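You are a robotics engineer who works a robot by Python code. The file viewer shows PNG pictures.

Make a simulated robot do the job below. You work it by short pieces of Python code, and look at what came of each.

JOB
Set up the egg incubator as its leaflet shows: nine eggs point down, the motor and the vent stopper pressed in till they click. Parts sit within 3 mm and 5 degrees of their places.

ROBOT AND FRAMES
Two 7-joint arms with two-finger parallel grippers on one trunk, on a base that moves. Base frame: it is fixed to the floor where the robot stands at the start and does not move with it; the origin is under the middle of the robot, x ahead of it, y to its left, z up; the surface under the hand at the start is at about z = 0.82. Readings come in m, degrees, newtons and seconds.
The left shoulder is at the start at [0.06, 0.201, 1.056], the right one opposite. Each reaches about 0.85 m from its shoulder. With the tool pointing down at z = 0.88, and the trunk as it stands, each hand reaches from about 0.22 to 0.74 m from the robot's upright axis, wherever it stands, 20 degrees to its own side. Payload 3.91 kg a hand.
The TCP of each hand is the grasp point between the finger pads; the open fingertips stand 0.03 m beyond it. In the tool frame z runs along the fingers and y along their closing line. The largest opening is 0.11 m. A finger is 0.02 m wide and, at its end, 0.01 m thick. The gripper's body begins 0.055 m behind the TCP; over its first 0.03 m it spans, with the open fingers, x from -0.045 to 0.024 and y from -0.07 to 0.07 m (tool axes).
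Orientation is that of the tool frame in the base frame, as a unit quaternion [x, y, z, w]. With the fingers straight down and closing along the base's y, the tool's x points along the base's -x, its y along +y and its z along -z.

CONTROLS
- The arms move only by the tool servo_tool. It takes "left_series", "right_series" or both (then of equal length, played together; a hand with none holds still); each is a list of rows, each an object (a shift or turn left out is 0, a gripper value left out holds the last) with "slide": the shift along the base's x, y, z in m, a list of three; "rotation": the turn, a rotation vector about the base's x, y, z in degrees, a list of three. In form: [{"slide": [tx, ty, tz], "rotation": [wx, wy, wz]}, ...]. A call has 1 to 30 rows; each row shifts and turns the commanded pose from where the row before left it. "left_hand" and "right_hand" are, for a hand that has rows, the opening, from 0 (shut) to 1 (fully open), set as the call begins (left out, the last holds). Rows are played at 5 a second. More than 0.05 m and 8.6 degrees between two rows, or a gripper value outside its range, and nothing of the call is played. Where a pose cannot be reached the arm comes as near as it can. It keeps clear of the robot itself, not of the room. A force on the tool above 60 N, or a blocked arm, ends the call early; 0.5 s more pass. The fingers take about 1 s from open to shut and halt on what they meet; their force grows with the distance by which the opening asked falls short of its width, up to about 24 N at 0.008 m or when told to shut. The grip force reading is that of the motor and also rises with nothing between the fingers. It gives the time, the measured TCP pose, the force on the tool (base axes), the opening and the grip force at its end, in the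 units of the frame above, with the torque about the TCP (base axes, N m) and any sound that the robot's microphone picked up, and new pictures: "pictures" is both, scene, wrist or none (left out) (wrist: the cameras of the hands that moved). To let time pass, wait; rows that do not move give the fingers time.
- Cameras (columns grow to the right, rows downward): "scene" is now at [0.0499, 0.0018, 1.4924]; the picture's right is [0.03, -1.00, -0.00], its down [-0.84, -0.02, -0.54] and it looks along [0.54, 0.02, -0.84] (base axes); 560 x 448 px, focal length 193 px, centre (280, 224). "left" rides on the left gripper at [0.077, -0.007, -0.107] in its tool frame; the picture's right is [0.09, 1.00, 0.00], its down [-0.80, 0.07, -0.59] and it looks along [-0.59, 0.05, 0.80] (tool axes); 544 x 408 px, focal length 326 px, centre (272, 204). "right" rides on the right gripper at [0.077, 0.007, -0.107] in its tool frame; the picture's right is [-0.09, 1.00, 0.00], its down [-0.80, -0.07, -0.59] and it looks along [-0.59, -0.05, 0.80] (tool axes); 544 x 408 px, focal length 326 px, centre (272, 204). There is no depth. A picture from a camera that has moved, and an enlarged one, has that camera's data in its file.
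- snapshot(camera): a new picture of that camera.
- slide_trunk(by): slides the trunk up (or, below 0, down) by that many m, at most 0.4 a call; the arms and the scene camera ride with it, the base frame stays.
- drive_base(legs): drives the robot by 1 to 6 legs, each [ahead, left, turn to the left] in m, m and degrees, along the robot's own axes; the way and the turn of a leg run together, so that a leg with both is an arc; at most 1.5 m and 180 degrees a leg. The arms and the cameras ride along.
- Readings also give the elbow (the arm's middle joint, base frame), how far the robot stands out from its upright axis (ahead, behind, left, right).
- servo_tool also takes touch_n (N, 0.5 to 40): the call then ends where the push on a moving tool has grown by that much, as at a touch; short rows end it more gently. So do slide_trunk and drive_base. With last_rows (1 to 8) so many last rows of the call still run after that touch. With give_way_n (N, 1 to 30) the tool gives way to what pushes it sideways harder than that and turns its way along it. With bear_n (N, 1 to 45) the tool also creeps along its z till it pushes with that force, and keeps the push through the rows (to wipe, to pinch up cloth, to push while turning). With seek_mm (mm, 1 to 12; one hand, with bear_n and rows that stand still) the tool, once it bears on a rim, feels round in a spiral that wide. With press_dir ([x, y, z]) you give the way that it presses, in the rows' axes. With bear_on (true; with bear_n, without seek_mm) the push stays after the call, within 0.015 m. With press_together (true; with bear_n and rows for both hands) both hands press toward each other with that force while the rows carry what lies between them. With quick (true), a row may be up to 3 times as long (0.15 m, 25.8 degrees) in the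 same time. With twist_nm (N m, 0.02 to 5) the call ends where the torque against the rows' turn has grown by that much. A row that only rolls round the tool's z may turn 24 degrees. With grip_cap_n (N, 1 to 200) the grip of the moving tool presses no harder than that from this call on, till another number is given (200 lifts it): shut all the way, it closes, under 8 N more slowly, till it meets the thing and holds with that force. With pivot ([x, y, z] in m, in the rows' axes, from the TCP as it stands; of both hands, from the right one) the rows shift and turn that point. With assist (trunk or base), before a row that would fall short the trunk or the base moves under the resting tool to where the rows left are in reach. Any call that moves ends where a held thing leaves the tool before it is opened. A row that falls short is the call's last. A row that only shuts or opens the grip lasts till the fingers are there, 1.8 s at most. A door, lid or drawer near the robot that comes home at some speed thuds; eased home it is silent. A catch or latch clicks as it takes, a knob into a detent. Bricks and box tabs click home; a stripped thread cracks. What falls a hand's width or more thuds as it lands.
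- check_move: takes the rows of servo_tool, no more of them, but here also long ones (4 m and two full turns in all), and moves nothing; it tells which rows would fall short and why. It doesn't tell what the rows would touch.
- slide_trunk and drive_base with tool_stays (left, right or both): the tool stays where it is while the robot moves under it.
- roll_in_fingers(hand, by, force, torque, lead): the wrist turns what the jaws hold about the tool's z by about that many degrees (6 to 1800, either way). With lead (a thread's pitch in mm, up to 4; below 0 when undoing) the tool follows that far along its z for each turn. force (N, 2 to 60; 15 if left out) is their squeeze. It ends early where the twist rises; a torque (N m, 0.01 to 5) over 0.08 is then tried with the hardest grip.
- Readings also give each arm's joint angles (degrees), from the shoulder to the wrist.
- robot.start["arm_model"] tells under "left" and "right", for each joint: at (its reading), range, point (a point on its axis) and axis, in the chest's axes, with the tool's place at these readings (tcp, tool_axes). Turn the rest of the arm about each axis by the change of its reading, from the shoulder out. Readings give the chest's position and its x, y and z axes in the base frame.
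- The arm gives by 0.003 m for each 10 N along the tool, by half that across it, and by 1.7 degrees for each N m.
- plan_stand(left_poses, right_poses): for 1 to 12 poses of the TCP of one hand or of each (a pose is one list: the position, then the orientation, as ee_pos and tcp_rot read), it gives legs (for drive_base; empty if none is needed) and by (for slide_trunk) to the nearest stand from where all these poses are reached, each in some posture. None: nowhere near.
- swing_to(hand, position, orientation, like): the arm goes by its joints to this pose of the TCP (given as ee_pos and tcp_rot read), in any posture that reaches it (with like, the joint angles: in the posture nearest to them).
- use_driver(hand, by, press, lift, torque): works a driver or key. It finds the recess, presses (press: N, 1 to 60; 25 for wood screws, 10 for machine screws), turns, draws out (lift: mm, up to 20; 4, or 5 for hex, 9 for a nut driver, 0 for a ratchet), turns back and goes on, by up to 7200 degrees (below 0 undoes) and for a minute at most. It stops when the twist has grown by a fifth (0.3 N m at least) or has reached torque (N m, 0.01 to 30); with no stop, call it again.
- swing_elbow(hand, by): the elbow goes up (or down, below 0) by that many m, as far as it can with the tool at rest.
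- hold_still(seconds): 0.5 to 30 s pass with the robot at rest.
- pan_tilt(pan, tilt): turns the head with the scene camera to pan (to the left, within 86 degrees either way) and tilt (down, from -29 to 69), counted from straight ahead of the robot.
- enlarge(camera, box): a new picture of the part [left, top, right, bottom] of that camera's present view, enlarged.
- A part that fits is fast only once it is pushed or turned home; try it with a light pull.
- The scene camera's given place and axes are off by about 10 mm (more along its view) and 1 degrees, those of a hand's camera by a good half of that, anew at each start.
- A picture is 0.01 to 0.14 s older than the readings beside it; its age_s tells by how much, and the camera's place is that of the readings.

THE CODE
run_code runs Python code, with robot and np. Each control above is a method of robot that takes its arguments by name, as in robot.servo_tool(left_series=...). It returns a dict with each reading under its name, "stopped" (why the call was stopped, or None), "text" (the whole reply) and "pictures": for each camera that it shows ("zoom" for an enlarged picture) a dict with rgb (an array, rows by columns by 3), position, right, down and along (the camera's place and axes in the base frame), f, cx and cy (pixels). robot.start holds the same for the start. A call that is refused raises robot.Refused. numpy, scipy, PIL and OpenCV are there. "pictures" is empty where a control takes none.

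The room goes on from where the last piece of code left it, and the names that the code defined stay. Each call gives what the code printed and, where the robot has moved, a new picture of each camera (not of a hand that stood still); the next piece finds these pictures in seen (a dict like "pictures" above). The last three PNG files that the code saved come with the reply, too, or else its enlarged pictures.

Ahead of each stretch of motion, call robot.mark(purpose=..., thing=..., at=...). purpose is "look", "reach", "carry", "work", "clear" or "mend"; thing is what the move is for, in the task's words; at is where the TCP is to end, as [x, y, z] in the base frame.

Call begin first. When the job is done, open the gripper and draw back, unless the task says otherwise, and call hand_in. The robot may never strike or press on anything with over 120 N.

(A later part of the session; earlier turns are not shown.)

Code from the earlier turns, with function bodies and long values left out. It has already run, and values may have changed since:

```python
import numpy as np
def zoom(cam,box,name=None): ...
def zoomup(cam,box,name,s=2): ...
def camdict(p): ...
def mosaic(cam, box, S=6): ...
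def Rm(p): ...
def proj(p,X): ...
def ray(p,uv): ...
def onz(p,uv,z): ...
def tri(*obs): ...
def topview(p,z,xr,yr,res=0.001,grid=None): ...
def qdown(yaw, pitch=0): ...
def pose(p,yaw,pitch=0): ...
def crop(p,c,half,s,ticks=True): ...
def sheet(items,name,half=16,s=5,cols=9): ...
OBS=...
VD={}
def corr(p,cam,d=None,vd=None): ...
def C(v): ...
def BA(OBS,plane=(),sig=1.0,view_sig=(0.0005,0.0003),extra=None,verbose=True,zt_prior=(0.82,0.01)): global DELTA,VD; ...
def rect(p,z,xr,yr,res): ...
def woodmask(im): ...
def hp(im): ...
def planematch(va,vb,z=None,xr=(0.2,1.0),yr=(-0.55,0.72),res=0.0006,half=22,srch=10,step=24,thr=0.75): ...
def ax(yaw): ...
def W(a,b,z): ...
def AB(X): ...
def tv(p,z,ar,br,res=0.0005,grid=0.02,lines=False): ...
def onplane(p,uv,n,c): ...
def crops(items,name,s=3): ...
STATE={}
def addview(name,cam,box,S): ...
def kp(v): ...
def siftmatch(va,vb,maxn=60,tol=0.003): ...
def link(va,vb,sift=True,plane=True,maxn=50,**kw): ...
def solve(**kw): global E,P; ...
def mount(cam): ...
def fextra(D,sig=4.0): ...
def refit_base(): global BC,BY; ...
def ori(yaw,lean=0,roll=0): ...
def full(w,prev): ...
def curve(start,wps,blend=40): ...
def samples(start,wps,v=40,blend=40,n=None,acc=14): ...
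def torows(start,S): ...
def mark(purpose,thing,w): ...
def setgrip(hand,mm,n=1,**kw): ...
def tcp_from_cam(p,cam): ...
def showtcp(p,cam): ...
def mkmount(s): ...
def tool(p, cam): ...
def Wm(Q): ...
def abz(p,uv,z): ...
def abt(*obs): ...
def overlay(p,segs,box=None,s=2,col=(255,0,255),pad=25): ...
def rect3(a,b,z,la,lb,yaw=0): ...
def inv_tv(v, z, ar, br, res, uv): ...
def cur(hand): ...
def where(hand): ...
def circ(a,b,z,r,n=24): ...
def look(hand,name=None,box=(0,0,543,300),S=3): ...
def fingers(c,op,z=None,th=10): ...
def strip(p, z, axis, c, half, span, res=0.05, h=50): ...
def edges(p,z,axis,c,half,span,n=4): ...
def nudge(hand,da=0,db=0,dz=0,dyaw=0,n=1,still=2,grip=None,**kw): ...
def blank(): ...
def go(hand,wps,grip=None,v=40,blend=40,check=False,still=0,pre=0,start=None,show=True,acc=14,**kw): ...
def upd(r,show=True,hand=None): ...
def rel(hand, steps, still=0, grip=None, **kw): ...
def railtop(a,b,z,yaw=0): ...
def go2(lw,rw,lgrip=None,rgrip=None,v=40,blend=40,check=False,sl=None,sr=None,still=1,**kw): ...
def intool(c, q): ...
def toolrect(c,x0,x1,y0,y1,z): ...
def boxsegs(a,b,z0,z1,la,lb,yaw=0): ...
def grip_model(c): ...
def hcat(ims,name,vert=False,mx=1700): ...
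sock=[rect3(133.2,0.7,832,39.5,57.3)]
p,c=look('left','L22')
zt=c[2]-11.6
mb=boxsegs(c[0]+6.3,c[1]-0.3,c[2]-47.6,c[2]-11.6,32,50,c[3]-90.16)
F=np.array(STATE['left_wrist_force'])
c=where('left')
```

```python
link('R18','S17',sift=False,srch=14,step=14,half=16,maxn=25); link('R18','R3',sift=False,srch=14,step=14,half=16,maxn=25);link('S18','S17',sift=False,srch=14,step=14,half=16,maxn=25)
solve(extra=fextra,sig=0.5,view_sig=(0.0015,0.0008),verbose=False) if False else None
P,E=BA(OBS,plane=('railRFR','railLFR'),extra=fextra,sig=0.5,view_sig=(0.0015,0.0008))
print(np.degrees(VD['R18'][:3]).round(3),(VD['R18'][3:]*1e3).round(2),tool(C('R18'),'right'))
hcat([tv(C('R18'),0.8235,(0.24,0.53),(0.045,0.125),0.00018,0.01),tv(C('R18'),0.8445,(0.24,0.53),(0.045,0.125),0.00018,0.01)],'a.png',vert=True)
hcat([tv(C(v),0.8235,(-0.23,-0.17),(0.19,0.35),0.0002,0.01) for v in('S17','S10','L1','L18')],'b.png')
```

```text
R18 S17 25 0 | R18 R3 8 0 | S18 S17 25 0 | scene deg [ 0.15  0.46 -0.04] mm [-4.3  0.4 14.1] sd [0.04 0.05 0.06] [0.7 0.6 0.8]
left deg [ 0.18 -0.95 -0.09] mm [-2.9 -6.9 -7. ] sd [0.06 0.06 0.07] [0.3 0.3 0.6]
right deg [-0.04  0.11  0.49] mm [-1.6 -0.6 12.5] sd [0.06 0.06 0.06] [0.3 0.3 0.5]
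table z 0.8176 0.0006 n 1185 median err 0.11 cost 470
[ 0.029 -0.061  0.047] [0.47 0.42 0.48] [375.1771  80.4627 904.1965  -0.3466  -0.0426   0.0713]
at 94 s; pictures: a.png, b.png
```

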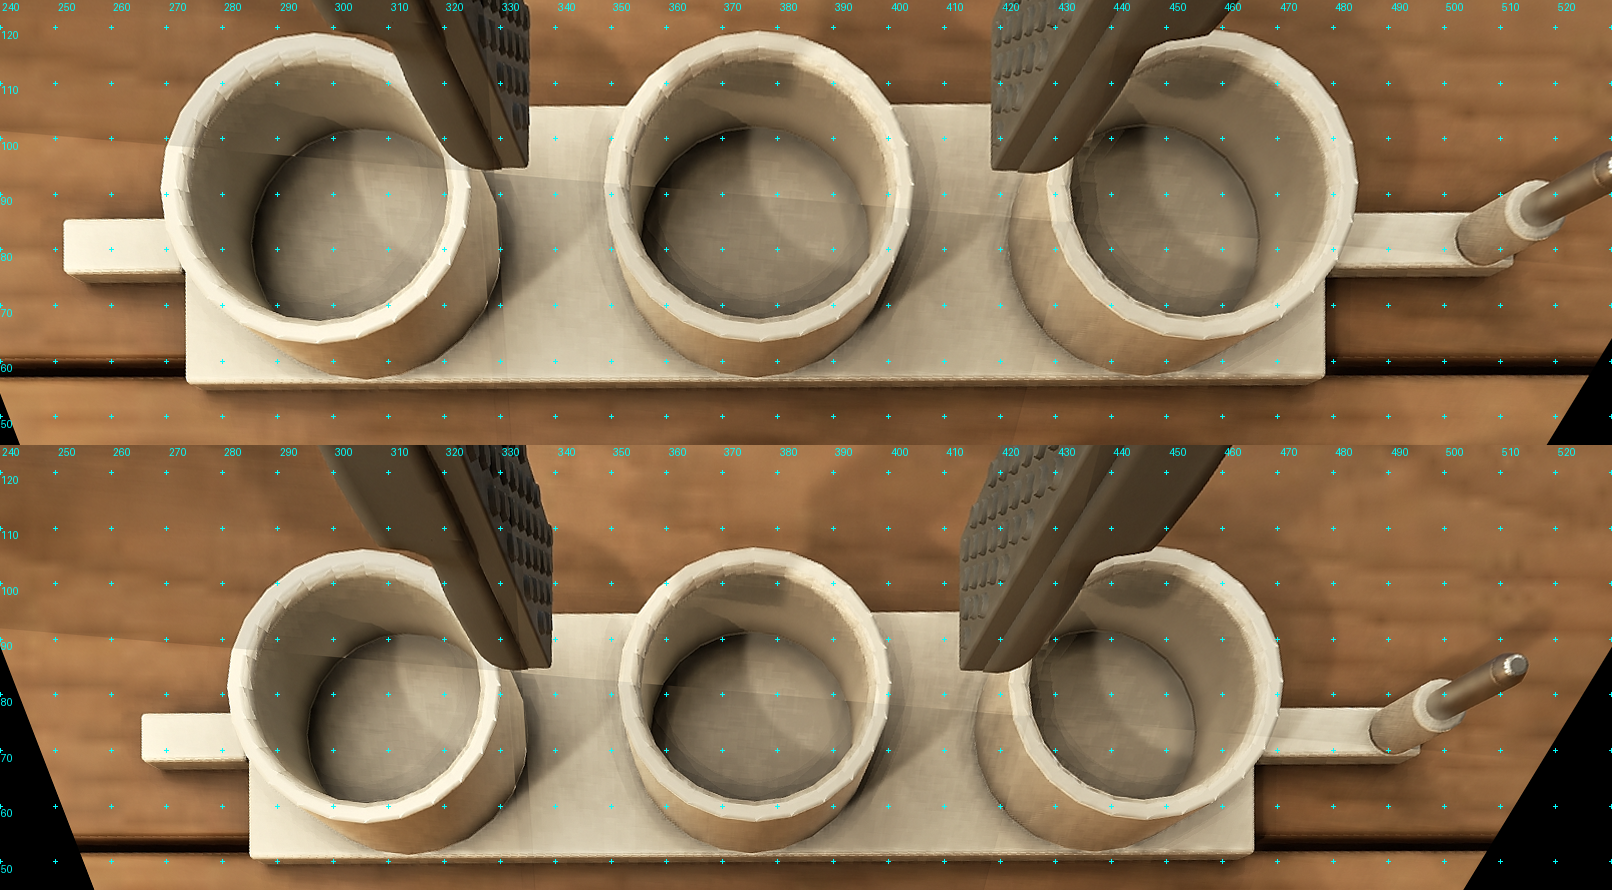

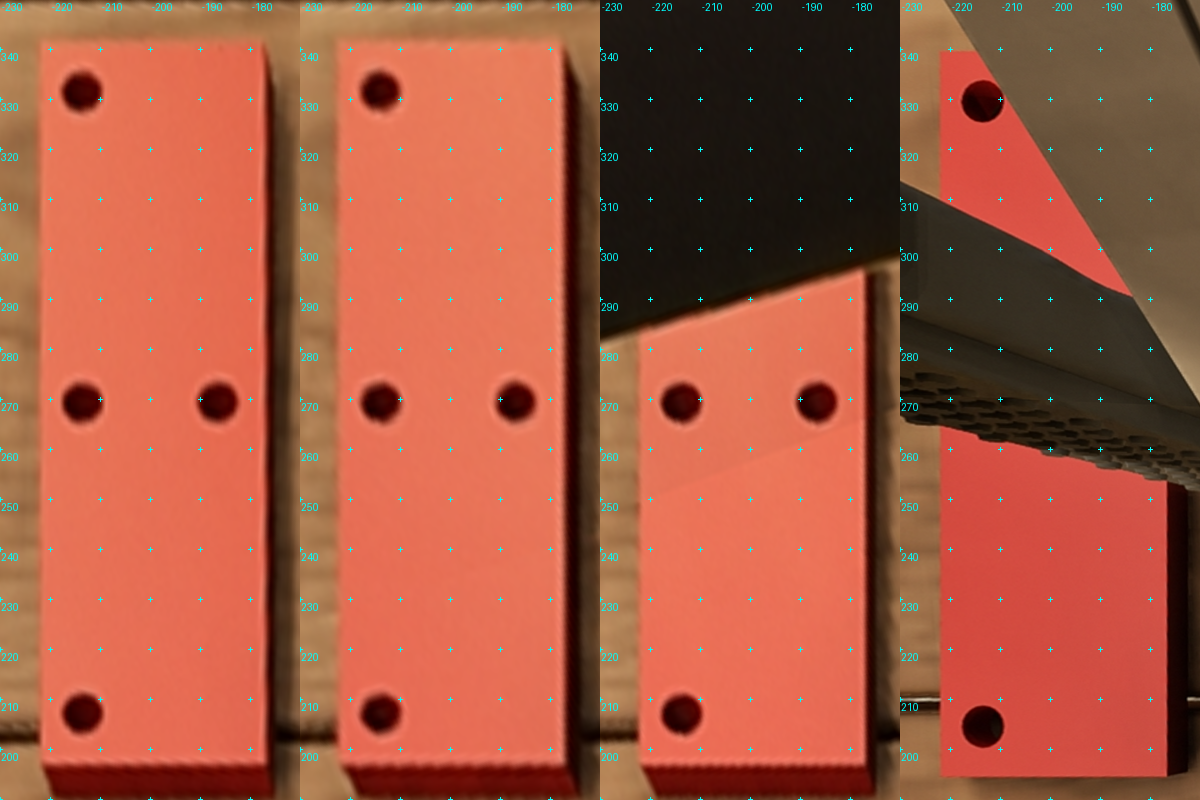

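```python
print(AB(P['c1pin'])*1e3,AB(P['c2pin'])*1e3)
def cradle(a,b,z0,yaw=0):
    t=np.radians(yaw); R=np.array([[np.cos(t),-np.sin(t)],[np.sin(t),np.cos(t)]]); o=lambda x,y=0:R@[x,y]+[a,b]
    return [rect3(a,b,z0+6,205,50,yaw),rect3(*o(-113.5),z0+6,22,9.7,yaw),rect3(*o(119.5),z0+6,34,9.7,yaw)]+[circ(*o(x),z0+27,24.5) for x in(-70,0,70)]+[circ(*o(131.5),z0+35.3,1.5,8),circ(*o(131.5),z0+16,4.8,12)]
mark('clear','motor',(120,0,950))
r=setgrip('left',62)
mark('reach','egg cradle',(375.9,81.2,857))
lw=[(124,0,950,90,-12,0),(-300,-120,950,5,0,0),(-373.5,-127.5,940,0,0,0),(-373.5,-127.5,905,0,0,0)]; rw=[(375.9,81.2,885,0.15,0,0),(375.9,81.2,857.5,0.15,0,0)]
sl=np.array([127,0,876,90,-15,0]); sr=tool(C('R18'),'right')
go2(lw,rw,sl=sl,sr=sr,check=True)
r=go2(lw,rw,sl=sl,sr=sr,blend=([35,40,17],10),v=44)
p,c=look('right','R23'); pl,cl=look('left','L23'); addview('S23','scene',[90,160,420,320],6)
hcat([overlay(p,cradle(375.9,81.2,817.5,0.15),box=(0,0,1629,700),s=0.7),overlay(pl,cradle(-373.5,-127.5,817.5,0),box=(0,100,1629,700),s=0.9)],'a.png',vert=True)
overlay(C('S23'),boxsegs(133.2,0.7,826,862,32,50)+[np.array([[133.2,0.7,862],[133.2,0.7,880]])]+railtop(89.4,0.6,858)+railtop(-141,0.6,858)+cradle(-21,-186,817.5,180),s=2).save('b.png')
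```

```text
[-242.9942 -128.0668  851.7985] [-152.8926 -187.4492  851.224 ]
left ab [124.7  -0.1 875.9] ypr [90.  15.4  0.1] open 0.0623 gf 0.1 Fabz [ 0.4 -0.3 -1.2] Tabz [-0.02 -0.01  0.01] q [-29  52 -14  91   8  35 119]
t 95.0 stopped None 
19 every row is in reach
left ab [-374.9 -126.5  904.7] ypr [-0.1  0.4  0.2] open 0.0623 gf 0.1 Fabz [ 0.8 -0.7 -0.5] Tabz [-0.    0.01  0.  ] q [ 14   8 -36 124 -15  35 -22]
right ab [375.9  81.6 857.4] ypr [0.1 0.1 0.1] open 0.0587 gf 0.1 Fabz [0.1 0.  1. ] Tabz [ 0.01  0.01 -0.01] q [ -3  65 -12  50 -10  65 -14]
t 99.8 stopped None 
right at [376.89  80.57 857.65   0.16  -0.09   0.16]
left at [-375.   -127.57  905.97   -0.09   -0.33    0.14]
at 100 s; pictures: scene, right, left, a.png, b.png
```

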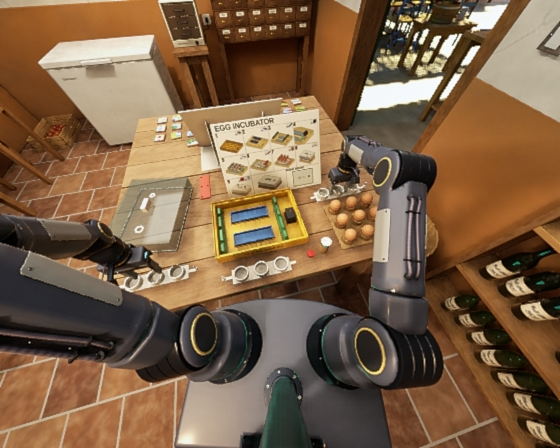

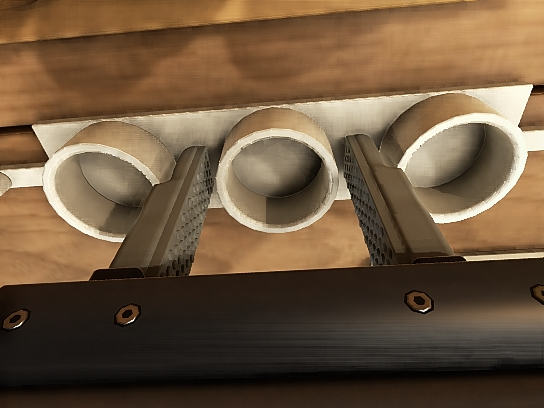

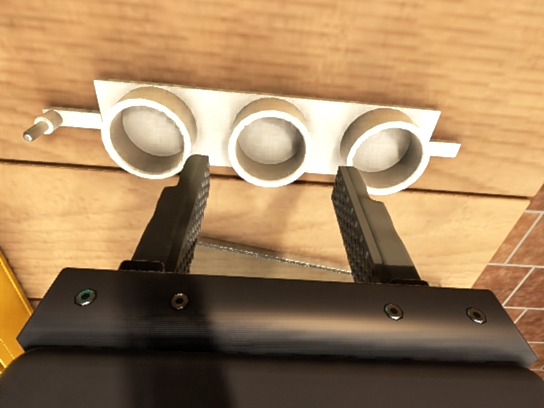

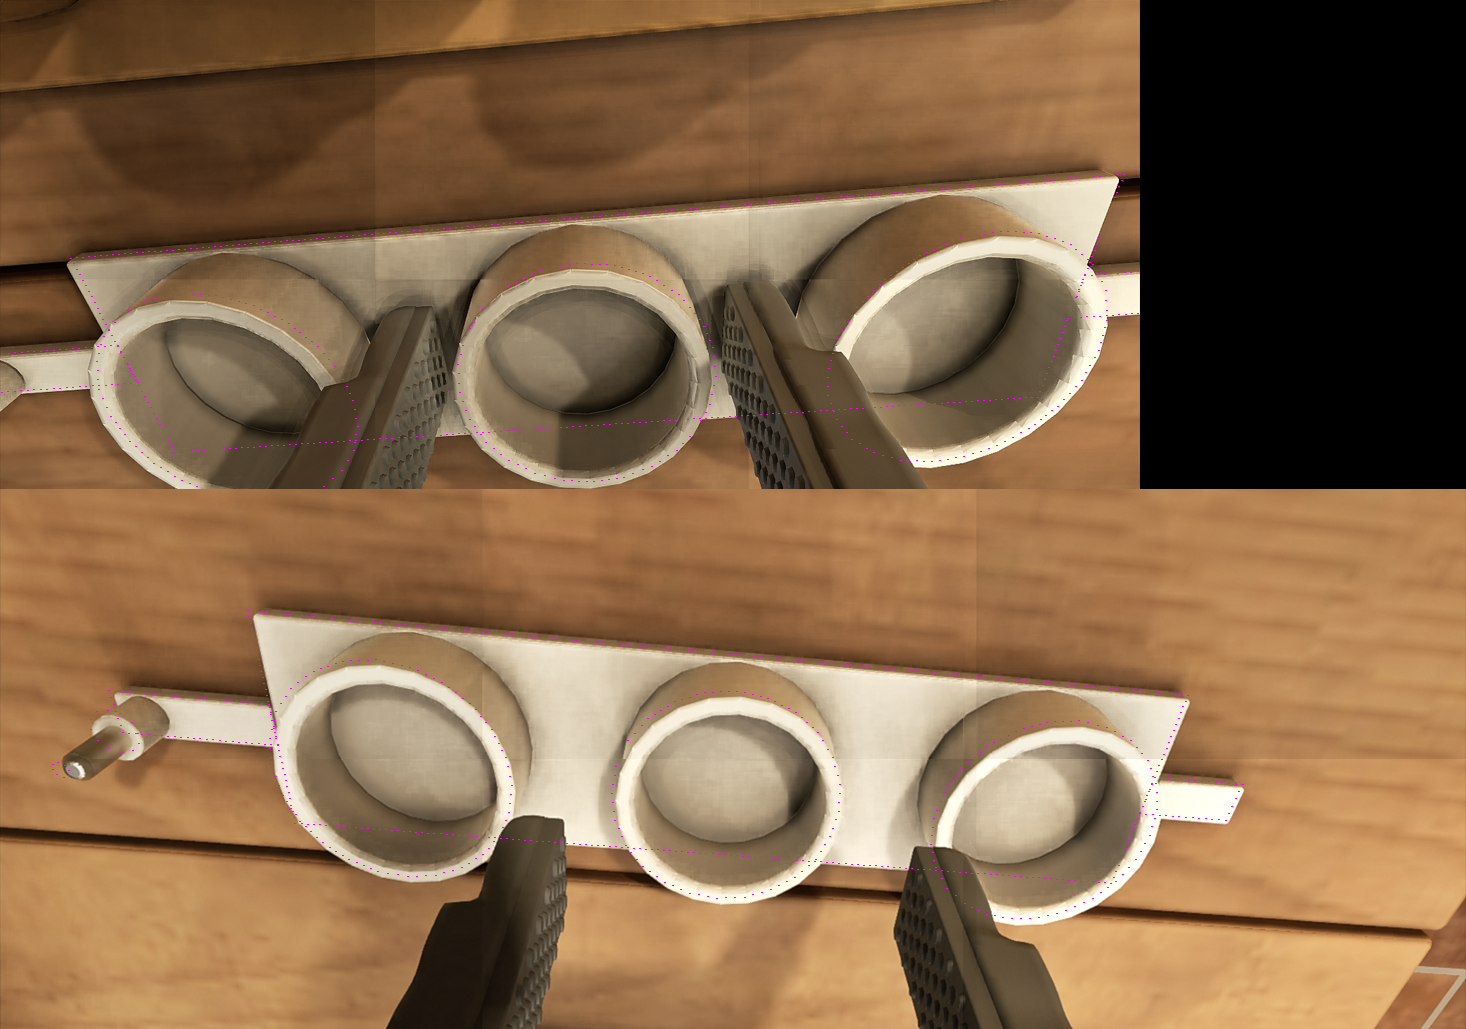

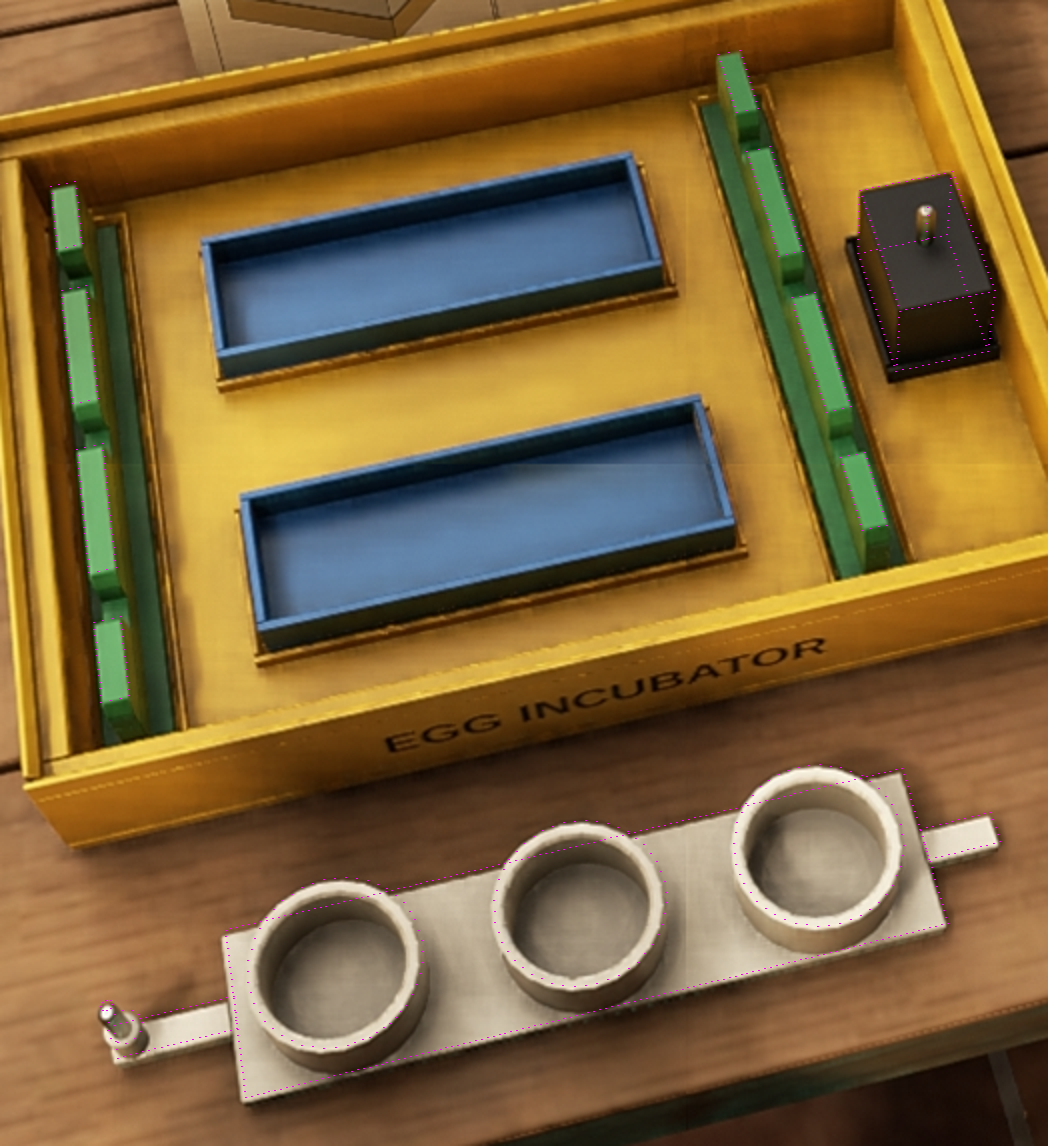

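```python
r=setgrip('right',0)
c0=np.array([376.2,81.0,857.5,0.15,0,0])
mark('carry','egg cradle',(-25.4,62.8,886))
wp=[(376,80,935,0,0,0),(-25.4,62.8,935,0,0,0),(-25.4,62.8,902,0,0,0)]
go('right',wp,start=c0,check=True)
r=go('right',wp,start=c0,v=38,blend=[25,16],acc=9,still=1)
p,c=look('right','R24'); addview('S24','scene',[200,170,320,270],6)
cr=cradle(c[0],c[1]+0.4,c[2]-40,c[3]); rails=railtop(89.4,0.6,858)+railtop(-141,0.6,858)
hcat([overlay(p,cr+rails,box=(0,0,1629,750),s=1),overlay(C('S24'),cr+rails,s=2)],'a.png',vert=True)
```

```text
right ab [375.6  81.5 857.7] ypr [ 0.1  0.1 -0. ] open 0.0481 gf 24.0 Fabz [-0.1 -0.   1.2] Tabz [-0.01 -0.05 -0.01] q [ -3  65 -12  50 -10  65 -14]
t 101.1 stopped None 
15 rows: every row is in reach
right ab [-28.5  64.3 901.5] ypr [ 0.1  0.1 -0. ] open 0.0481 gf 24.0 Fabz [-0.3 -0.4 -1.4] Tabz [-0.02 -0.01  0.  ] q [-41  73  -9  51  -8  68  25]
t 105.0 stopped None 
right at [-27.95  62.06 900.9    0.08  -0.07   0.02]
at 105 s; pictures: scene, right, a.png
```

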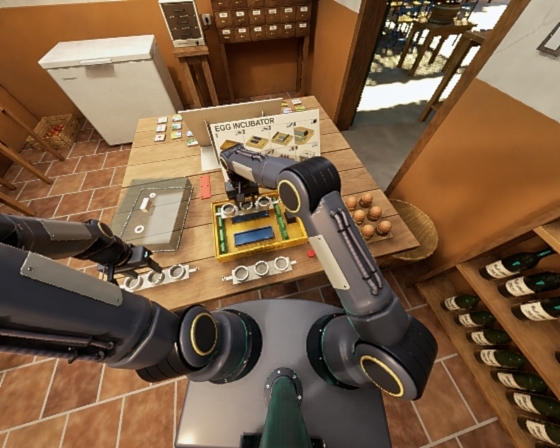

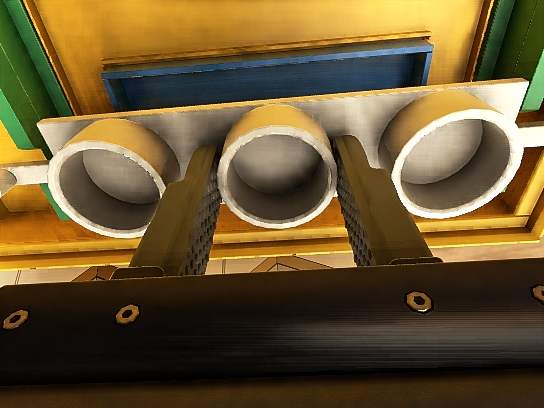

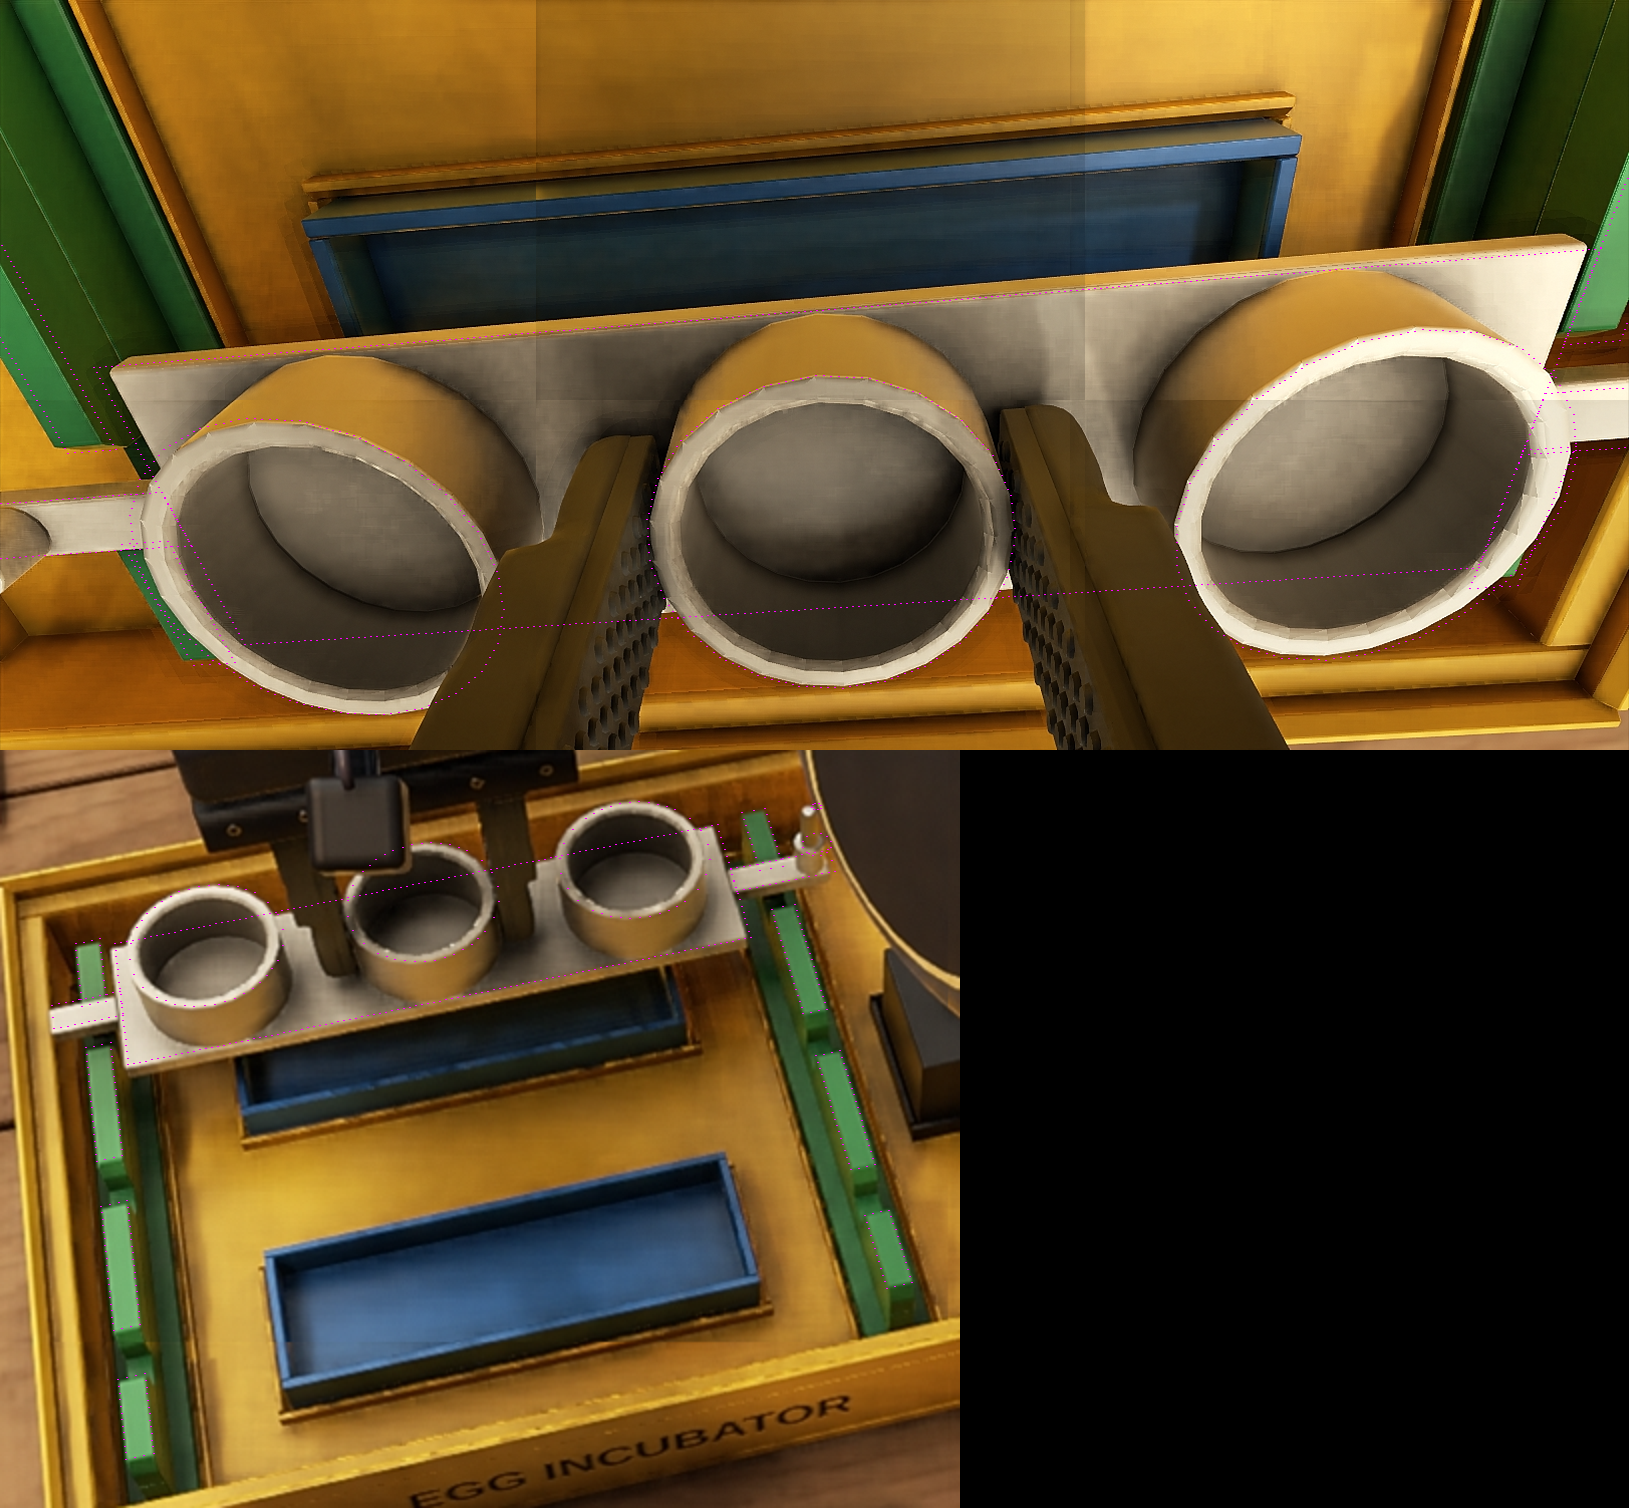

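```python
def cr_check(p,c,sv,b0):
    s=C(sv); z=c[2]-34
    e=lambda *a,**k:[x for x in edges(*a,**k)]
    print('hand: plate L',e(p,z,'a',c[0]-102.5,4,(b0-24,b0-17),1),'R',e(p,z,'a',c[0]+102.5,4,(b0-24,b0-17),1),'front',e(p,z,'b',c[1]-24.6,3,(c[0]-100,c[0]-90),2),e(p,z,'b',c[1]-24.6,3,(c[0]+90,c[0]+100),2))
    print('hand: rail L inner',e(p,858,'a',-137,3,(b0-22,b0-12),1),'R inner',e(p,858,'a',85.4,3,(b0-22,b0-12),1),'tooth end L',e(p,858,'b',b0-8.6,4,(-143,-139),2),'R',e(p,858,'b',b0-8.6,4,(87,91),2))
    print('scene: plate L',e(s,z,'a',c[0]-102.5,4,(b0-23,b0-10),1),'R',e(s,z,'a',c[0]+102.5,4,(b0-23,b0-10),1),'rail R',e(s,858,'a',89.4,7,(-40,-20),2),'rail L',e(s,858,'a',-141,7,(-40,-20),2))
cr_check(p,c,'S24',62.8)
s=C('S23'); print('motor top in scene',edges(s,862,'a',133.2,20,(-22,-8),4))
blank()
```

```text
hand: plate L [(-128.8, 786)] R [(72.8, -511)] front [(34.9, 302), (36.6, 153)] [(36.4, 244), (38.4, 74)]
hand: rail L inner [(-135.3, 760)] R inner [(87.0, 167)] tooth end L [(51.7, -80), (57.9, 122)] R [(53.2, 139), (53.8, 96)]
scene: plate L [(-131.5, 142)] R [(73.2, -100)] rail R [(85.8, 36), (93.7, -67)] rail L [(-144.9, 123), (-137.0, -97)]
motor top in scene [(116.6, -12), (117.6, 27), (148.5, -38), (152.4, 60)]
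at 105 s; pictures: z.png
```

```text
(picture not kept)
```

```python
r=rel('right',[(3.8,0,-1),(0,0,-4),(0,0,-4),(0,0,-3),(0,0,-2),(0,0,-2),(0,0,-1.5),(0,0,-1.5)],touch_n=3)
p,c=look('right','R25'); addview('S25','scene',[200,170,320,270],6)
cr_check(p,c,'S25',62.8)
overlay(C('S25'),cradle(-25.4,62.8,846,0)+rails,s=2,box=(20,20,520,260)).save('a.png')
```

```text
right ab [-22.8  63.7 896.2] ypr [-0.3  0.4  0.2] open 0.0481 gf 24.0 Fabz [ 0.4 -2.9 -1.3] Tabz [-0.07  0.03 -0.16] q [-41  73  -9  52  -8  68  25]
t 106.3 stopped stopped in row 4 (right hand): the force on the tool changed by as much as was asked; the commanded pose now lies on the row's line, as far along as the tool got 
right at [-23.69  62.82 895.31  -0.33  -0.28   0.12]
hand: plate L [(-124.9, 704)] R [(76.8, -519)] front [(36.3, 307), (38.0, 123)] [(36.4, 179), (37.8, 82)]
hand: rail L inner [(-134.3, 9)] R inner [(85.1, 181)] tooth end L [(56.8, 5), (57.8, 9)] R [(55.3, 136), (56.9, -212)]
scene: plate L [(-126.3, 167)] R [(78.8, -124)] rail R [(85.4, 34), (93.3, -64)] rail L [(-144.9, 122), (-137.0, -95)]
at 106 s; pictures: scene, right, a.png
```

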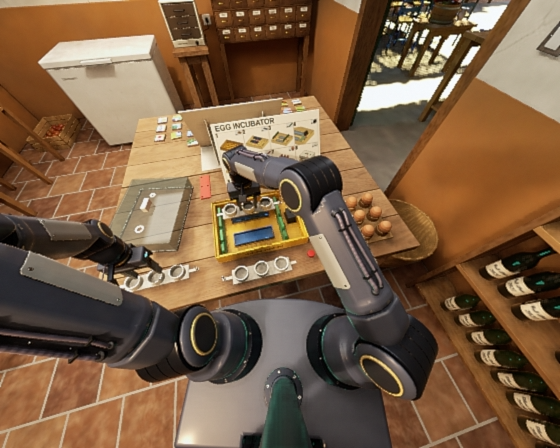

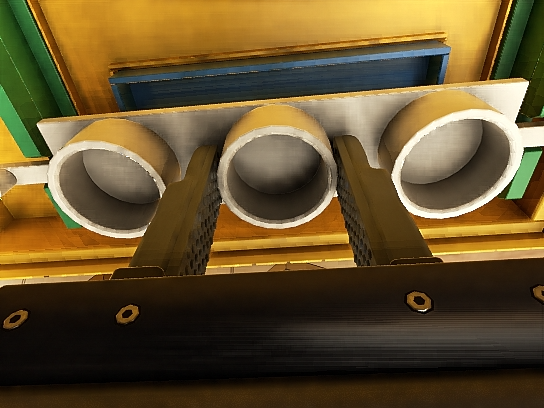

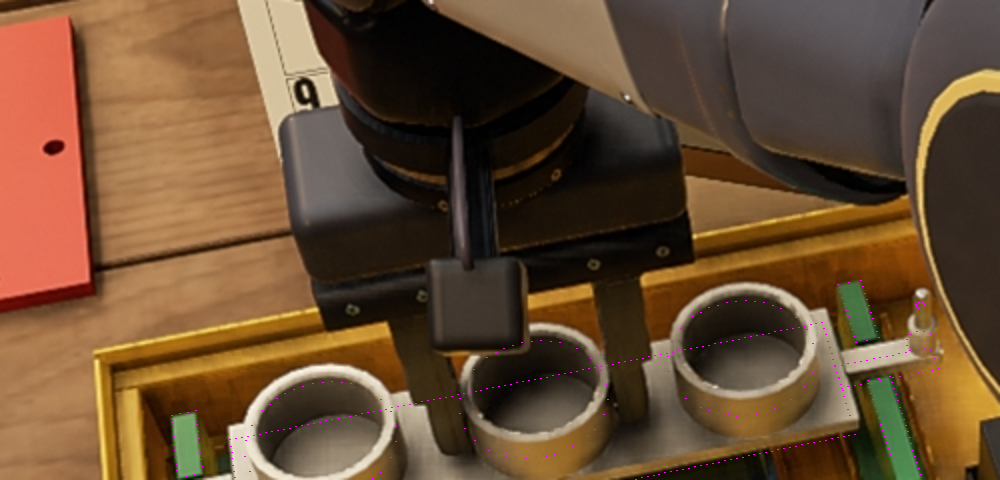

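```python
r=rel('right',[(-1.2,-1.4,0,-0.1),(0,0,-3),(0,0,-3),(0,0,-2),(0,0,-2),(0,0,-1.5),(0,0,-1.5)],touch_n=4)
p,c=look('right','R25'); addview('S25','scene',[200,170,320,270],6)
cr_check(p,c,'S25',62.8)
overlay(C('S25'),cradle(-25.4,62.8,846,0)+rails,s=2,box=(20,150,560,400)).save('a.png')
```

```text
right ab [-23.4  61.9 887.9] ypr [0.  0.1 0.2] open 0.0481 gf 24.1 Fabz [-0.7  0.  -0.3] Tabz [ 0.01 -0.02 -0.03] q [-41  73  -9  53  -8  66  25]
t 108.2 stopped stopped in row 7 (right hand): the force on the tool changed by as much as was asked; the commanded pose now lies on the row's line, as far along as the tool got 
right at [-23.68  61.73 888.24   0.12  -0.19   0.05]
hand: plate L [(-124.6, 750)] R [(77.0, -458)] front [(34.5, 306), (35.9, 149)] [(36.1, 161), (38.1, 80)]
hand: rail L inner [] R inner [(86.0, 212)] tooth end L [] R [(55.1, 241), (55.5, -172)]
scene: plate L [(-126.2, 156)] R [(78.5, -105)] rail R [(93.2, -63), (95.3, 33)] rail L [(-144.9, 122), (-137.0, -94)]
at 108 s; pictures: scene, right, a.png
```

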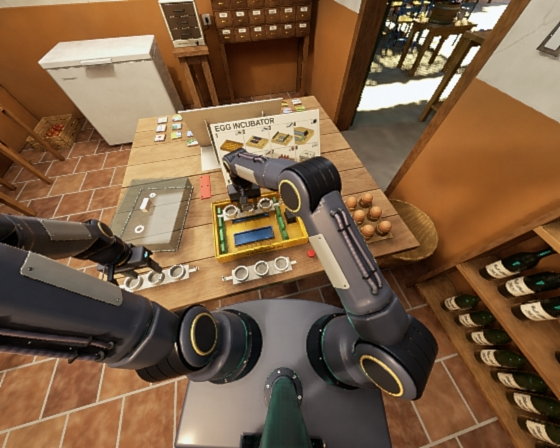

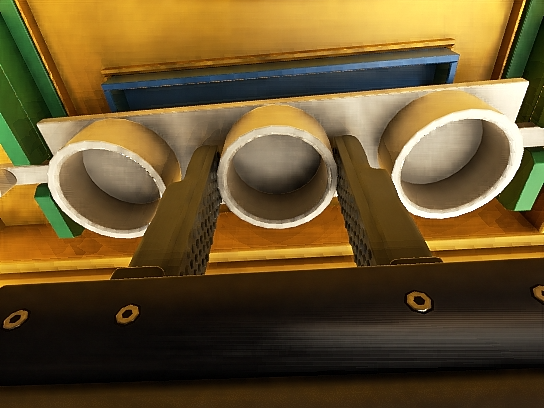

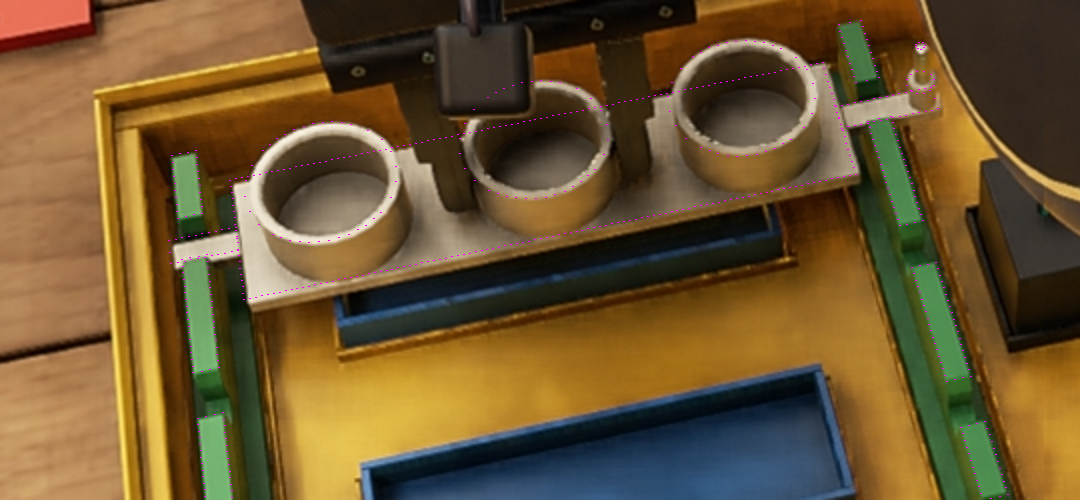

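```python
r=rel('right',[(-1.6,0,-0.5)],still=2)
p,c=look('right','R25'); addview('S25','scene',[200,170,320,270],6)
cr_check(p,c,'S25',62.8); blank()
```

```text
right ab [-24.9  61.4 887.5] ypr [0.  0.1 0.2] open 0.0481 gf 23.8 Fabz [ 0.4  0.3 -0.1] Tabz [ 0.02 -0.   -0.06] q [-41  74  -9  53  -8  66  25]
t 108.9 stopped None 
right at [-25.79  62.46 887.55  -0.04  -0.04   0.  ]
hand: plate L [(-126.6, 724)] R [(74.9, -440)] front [(35.5, 289), (36.9, 154)] [(36.7, 161), (38.6, 74)]
hand: rail L inner [(-134.1, 0)] R inner [(85.4, 211)] tooth end L [] R [(55.8, 185), (56.7, 98)]
scene: plate L [(-128.3, 165)] R [(76.6, -98)] rail R [(93.2, -65), (95.3, 34)] rail L [(-144.8, 123), (-137.0, -97)]
at 109 s; pictures: scene, z.png
```

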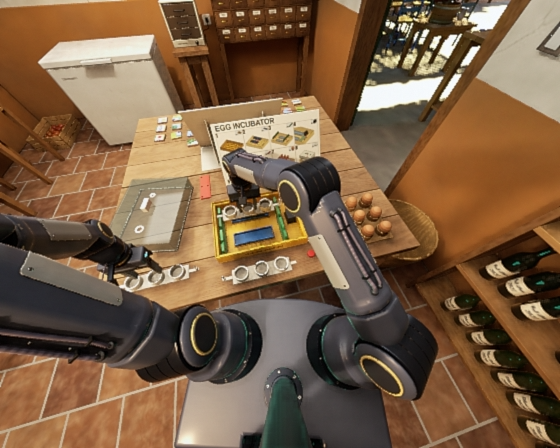

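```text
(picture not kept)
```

```python
mark('clear','egg cradle',(-25.8,62.5,945))
r=rel('right',[(0,0,-0.8)],still=2,grip=58)
c0=np.array([-25.8,62.5,887,0,0,0])
mark('reach','egg cradle',(-21.6,-187,857.5))
wp=[(-25.8,62.5,950,0,0,0),(-21.6,-187,935,0,0,0),(-21.6,-187,882,0,0,0)]
go('right',wp,start=c0,check=True)
r=go('right',wp,start=c0,v=42,blend=[28,25],still=1)
p,c=look('right','R26'); addview('S26','scene',[200,170,320,290],6)
def fitcradle(p,a,b,z0,yaw):
    # cups' rim circles -> centre and yaw by edge search
    sg=1 if abs(yaw)<90 else -1
    L=edges(p,z0+6,'a',a-102.5,5,(b-22,b-15),1) ; R=edges(p,z0+6,'a',a+102.5,5,(b-22,b-15),1)
    print('plate ends',L,R,'front',edges(p,z0+6,'b',b-25,4,(a-100,a-90),2),edges(p,z0+6,'b',b-25,4,(a+90,a+100),2))
fitcradle(p,-21.6,-187,817.5,180)
hcat([overlay(p,cradle(-21.6,-187,817.5,180),box=(0,100,1629,700),s=0.8),overlay(C('S26'),cradle(-25.7,62.8,846,0)+rails,s=2,box=(20,150,560,400))],'a.png',vert=True)
```

```text
right ab [-25.   62.2 887.5] ypr [0.  0.2 0.1] open 0.0582 gf 0.0 Fabz [ 0.2 -0.3 -0.6] Tabz [-0.05 -0.04  0.01] q [-41  74  -9  53  -8  66  25]
t 109.9 stopped None 
12 rows: every row is in reach
right ab [ -22.4 -189.1  882.4] ypr [0.  0.2 0.1] open 0.0582 gf 0.0 Fabz [ 0.3 -0.1 -1.3] Tabz [-0.    0.01  0.  ] q [-59  48  -9 113  -9  36  44]
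t 112.5 stopped None 
right at [ -22.99 -188.68  880.71   -0.     -0.15   -0.1 ]
plate ends [(-123.8, 496)] [(80.4, -404)] front [(-212.1, 219), (-211.4, 79)] [(-212.1, 199), (-211.6, 120)]
at 112 s; pictures: scene, right, a.png
```

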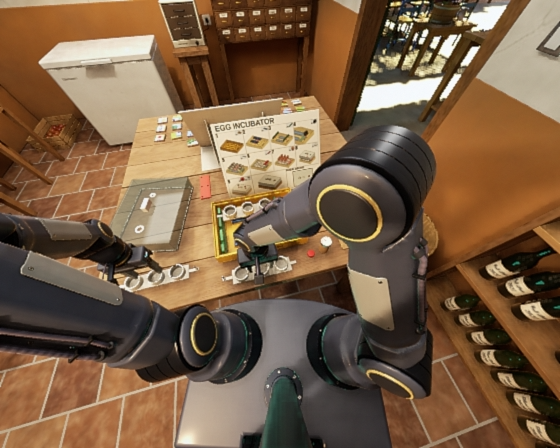

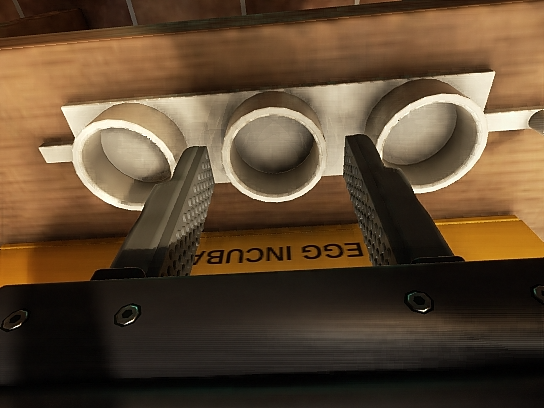

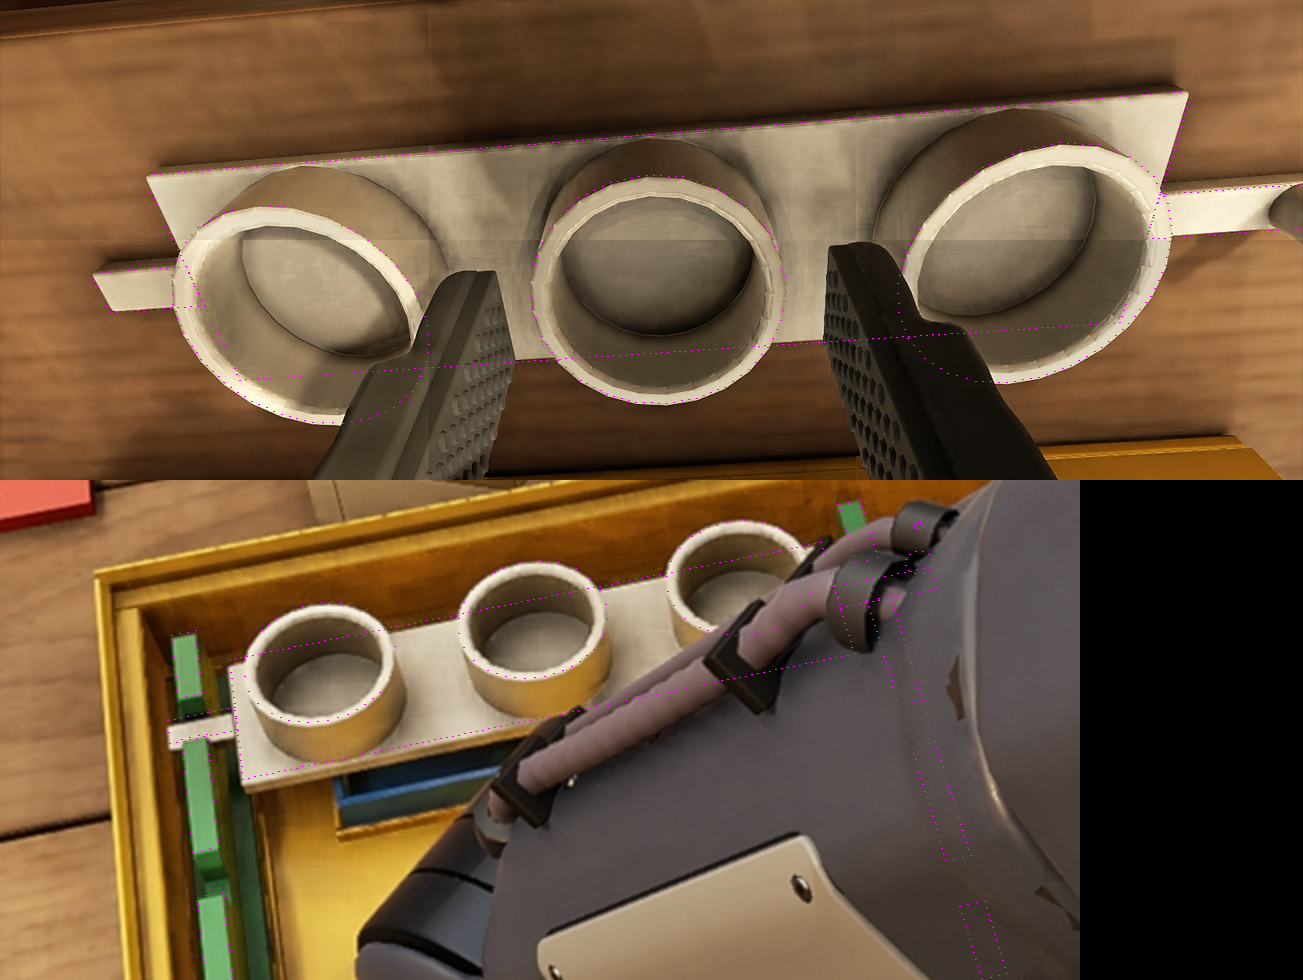

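```python
r=go('right',[(-21.7,-186.8,872,0,0,0),(-21.7,-186.8,857.5,0,0,0)],start=c,v=16,blend=6)
r=setgrip('right',0)
c0=np.array([-21.7,-186.8,857.5,0,0,0])
mark('carry','egg cradle',(-25.7,0.4,886))
wp=[(-21.7,-184,938,0,0,0),(-23,-90,940,70,0,0),(-25.0,0,938,180,0,0),(-25.0,0,902,180,0,0)]
go('right',wp,start=c0,check=True,v=46,blend=[14,30,12],acc=12)
print(len(samples(c0,wp,46,[14,30,12],acc=12)))
```

```text
right ab [ -20.  -186.1  857.1] ypr [0.  0.2 0.1] open 0.0582 gf 0.0 Fabz [ 0.3  0.1 -0.3] Tabz [-0.01  0.02  0.01] q [-58  52 -10 113  -9  32  43]
t 113.4 stopped None 
right ab [ -20.1 -186.3  857.5] ypr [ 0.  -0.1  0.4] open 0.0483 gf 23.3 Fabz [-0.4 -0.1  0.6] Tabz [0.05 0.04 0.02] q [-58  52 -10 113  -9  31  43]
t 114.7 stopped None 
28 rows: every row is in reach
28
at 115 s; pictures: scene, right
```

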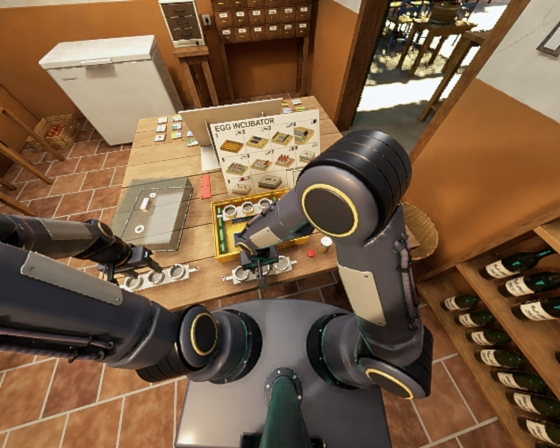

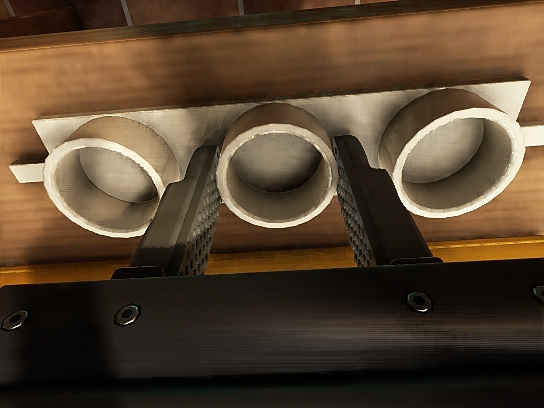

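```python
c0=np.array([-20.8,-186.5,857.5,0,0,0])
r=go('right',wp,start=c0,v=46,blend=[14,30,12],acc=12,still=1)
p,c=look('right','R27'); addview('S27','scene',[200,170,320,270],6)
cr=cradle(c[0],c[1],c[2]-40,c[3]-180)
hcat([overlay(p,cr+rails+cradle(-25.7,62.8,846,0),box=(0,0,1629,750),s=0.9),overlay(C('S27'),cr+rails,s=2)],'a.png',vert=True)
```

```text
right ab [-23.4   1.2 902.8] ypr [179.9  -0.1   0.4] open 0.0483 gf 24.0 Fabz [-0.6  0.4 -1.1] Tabz [ 0.    0.03 -0.02] q [ -24   67   29   72  -46   68 -130]
t 121.3 stopped None 
right at [-23.49   1.32 902.46 180.01   0.3    0.43]
at 121 s; pictures: scene, right, a.png
```

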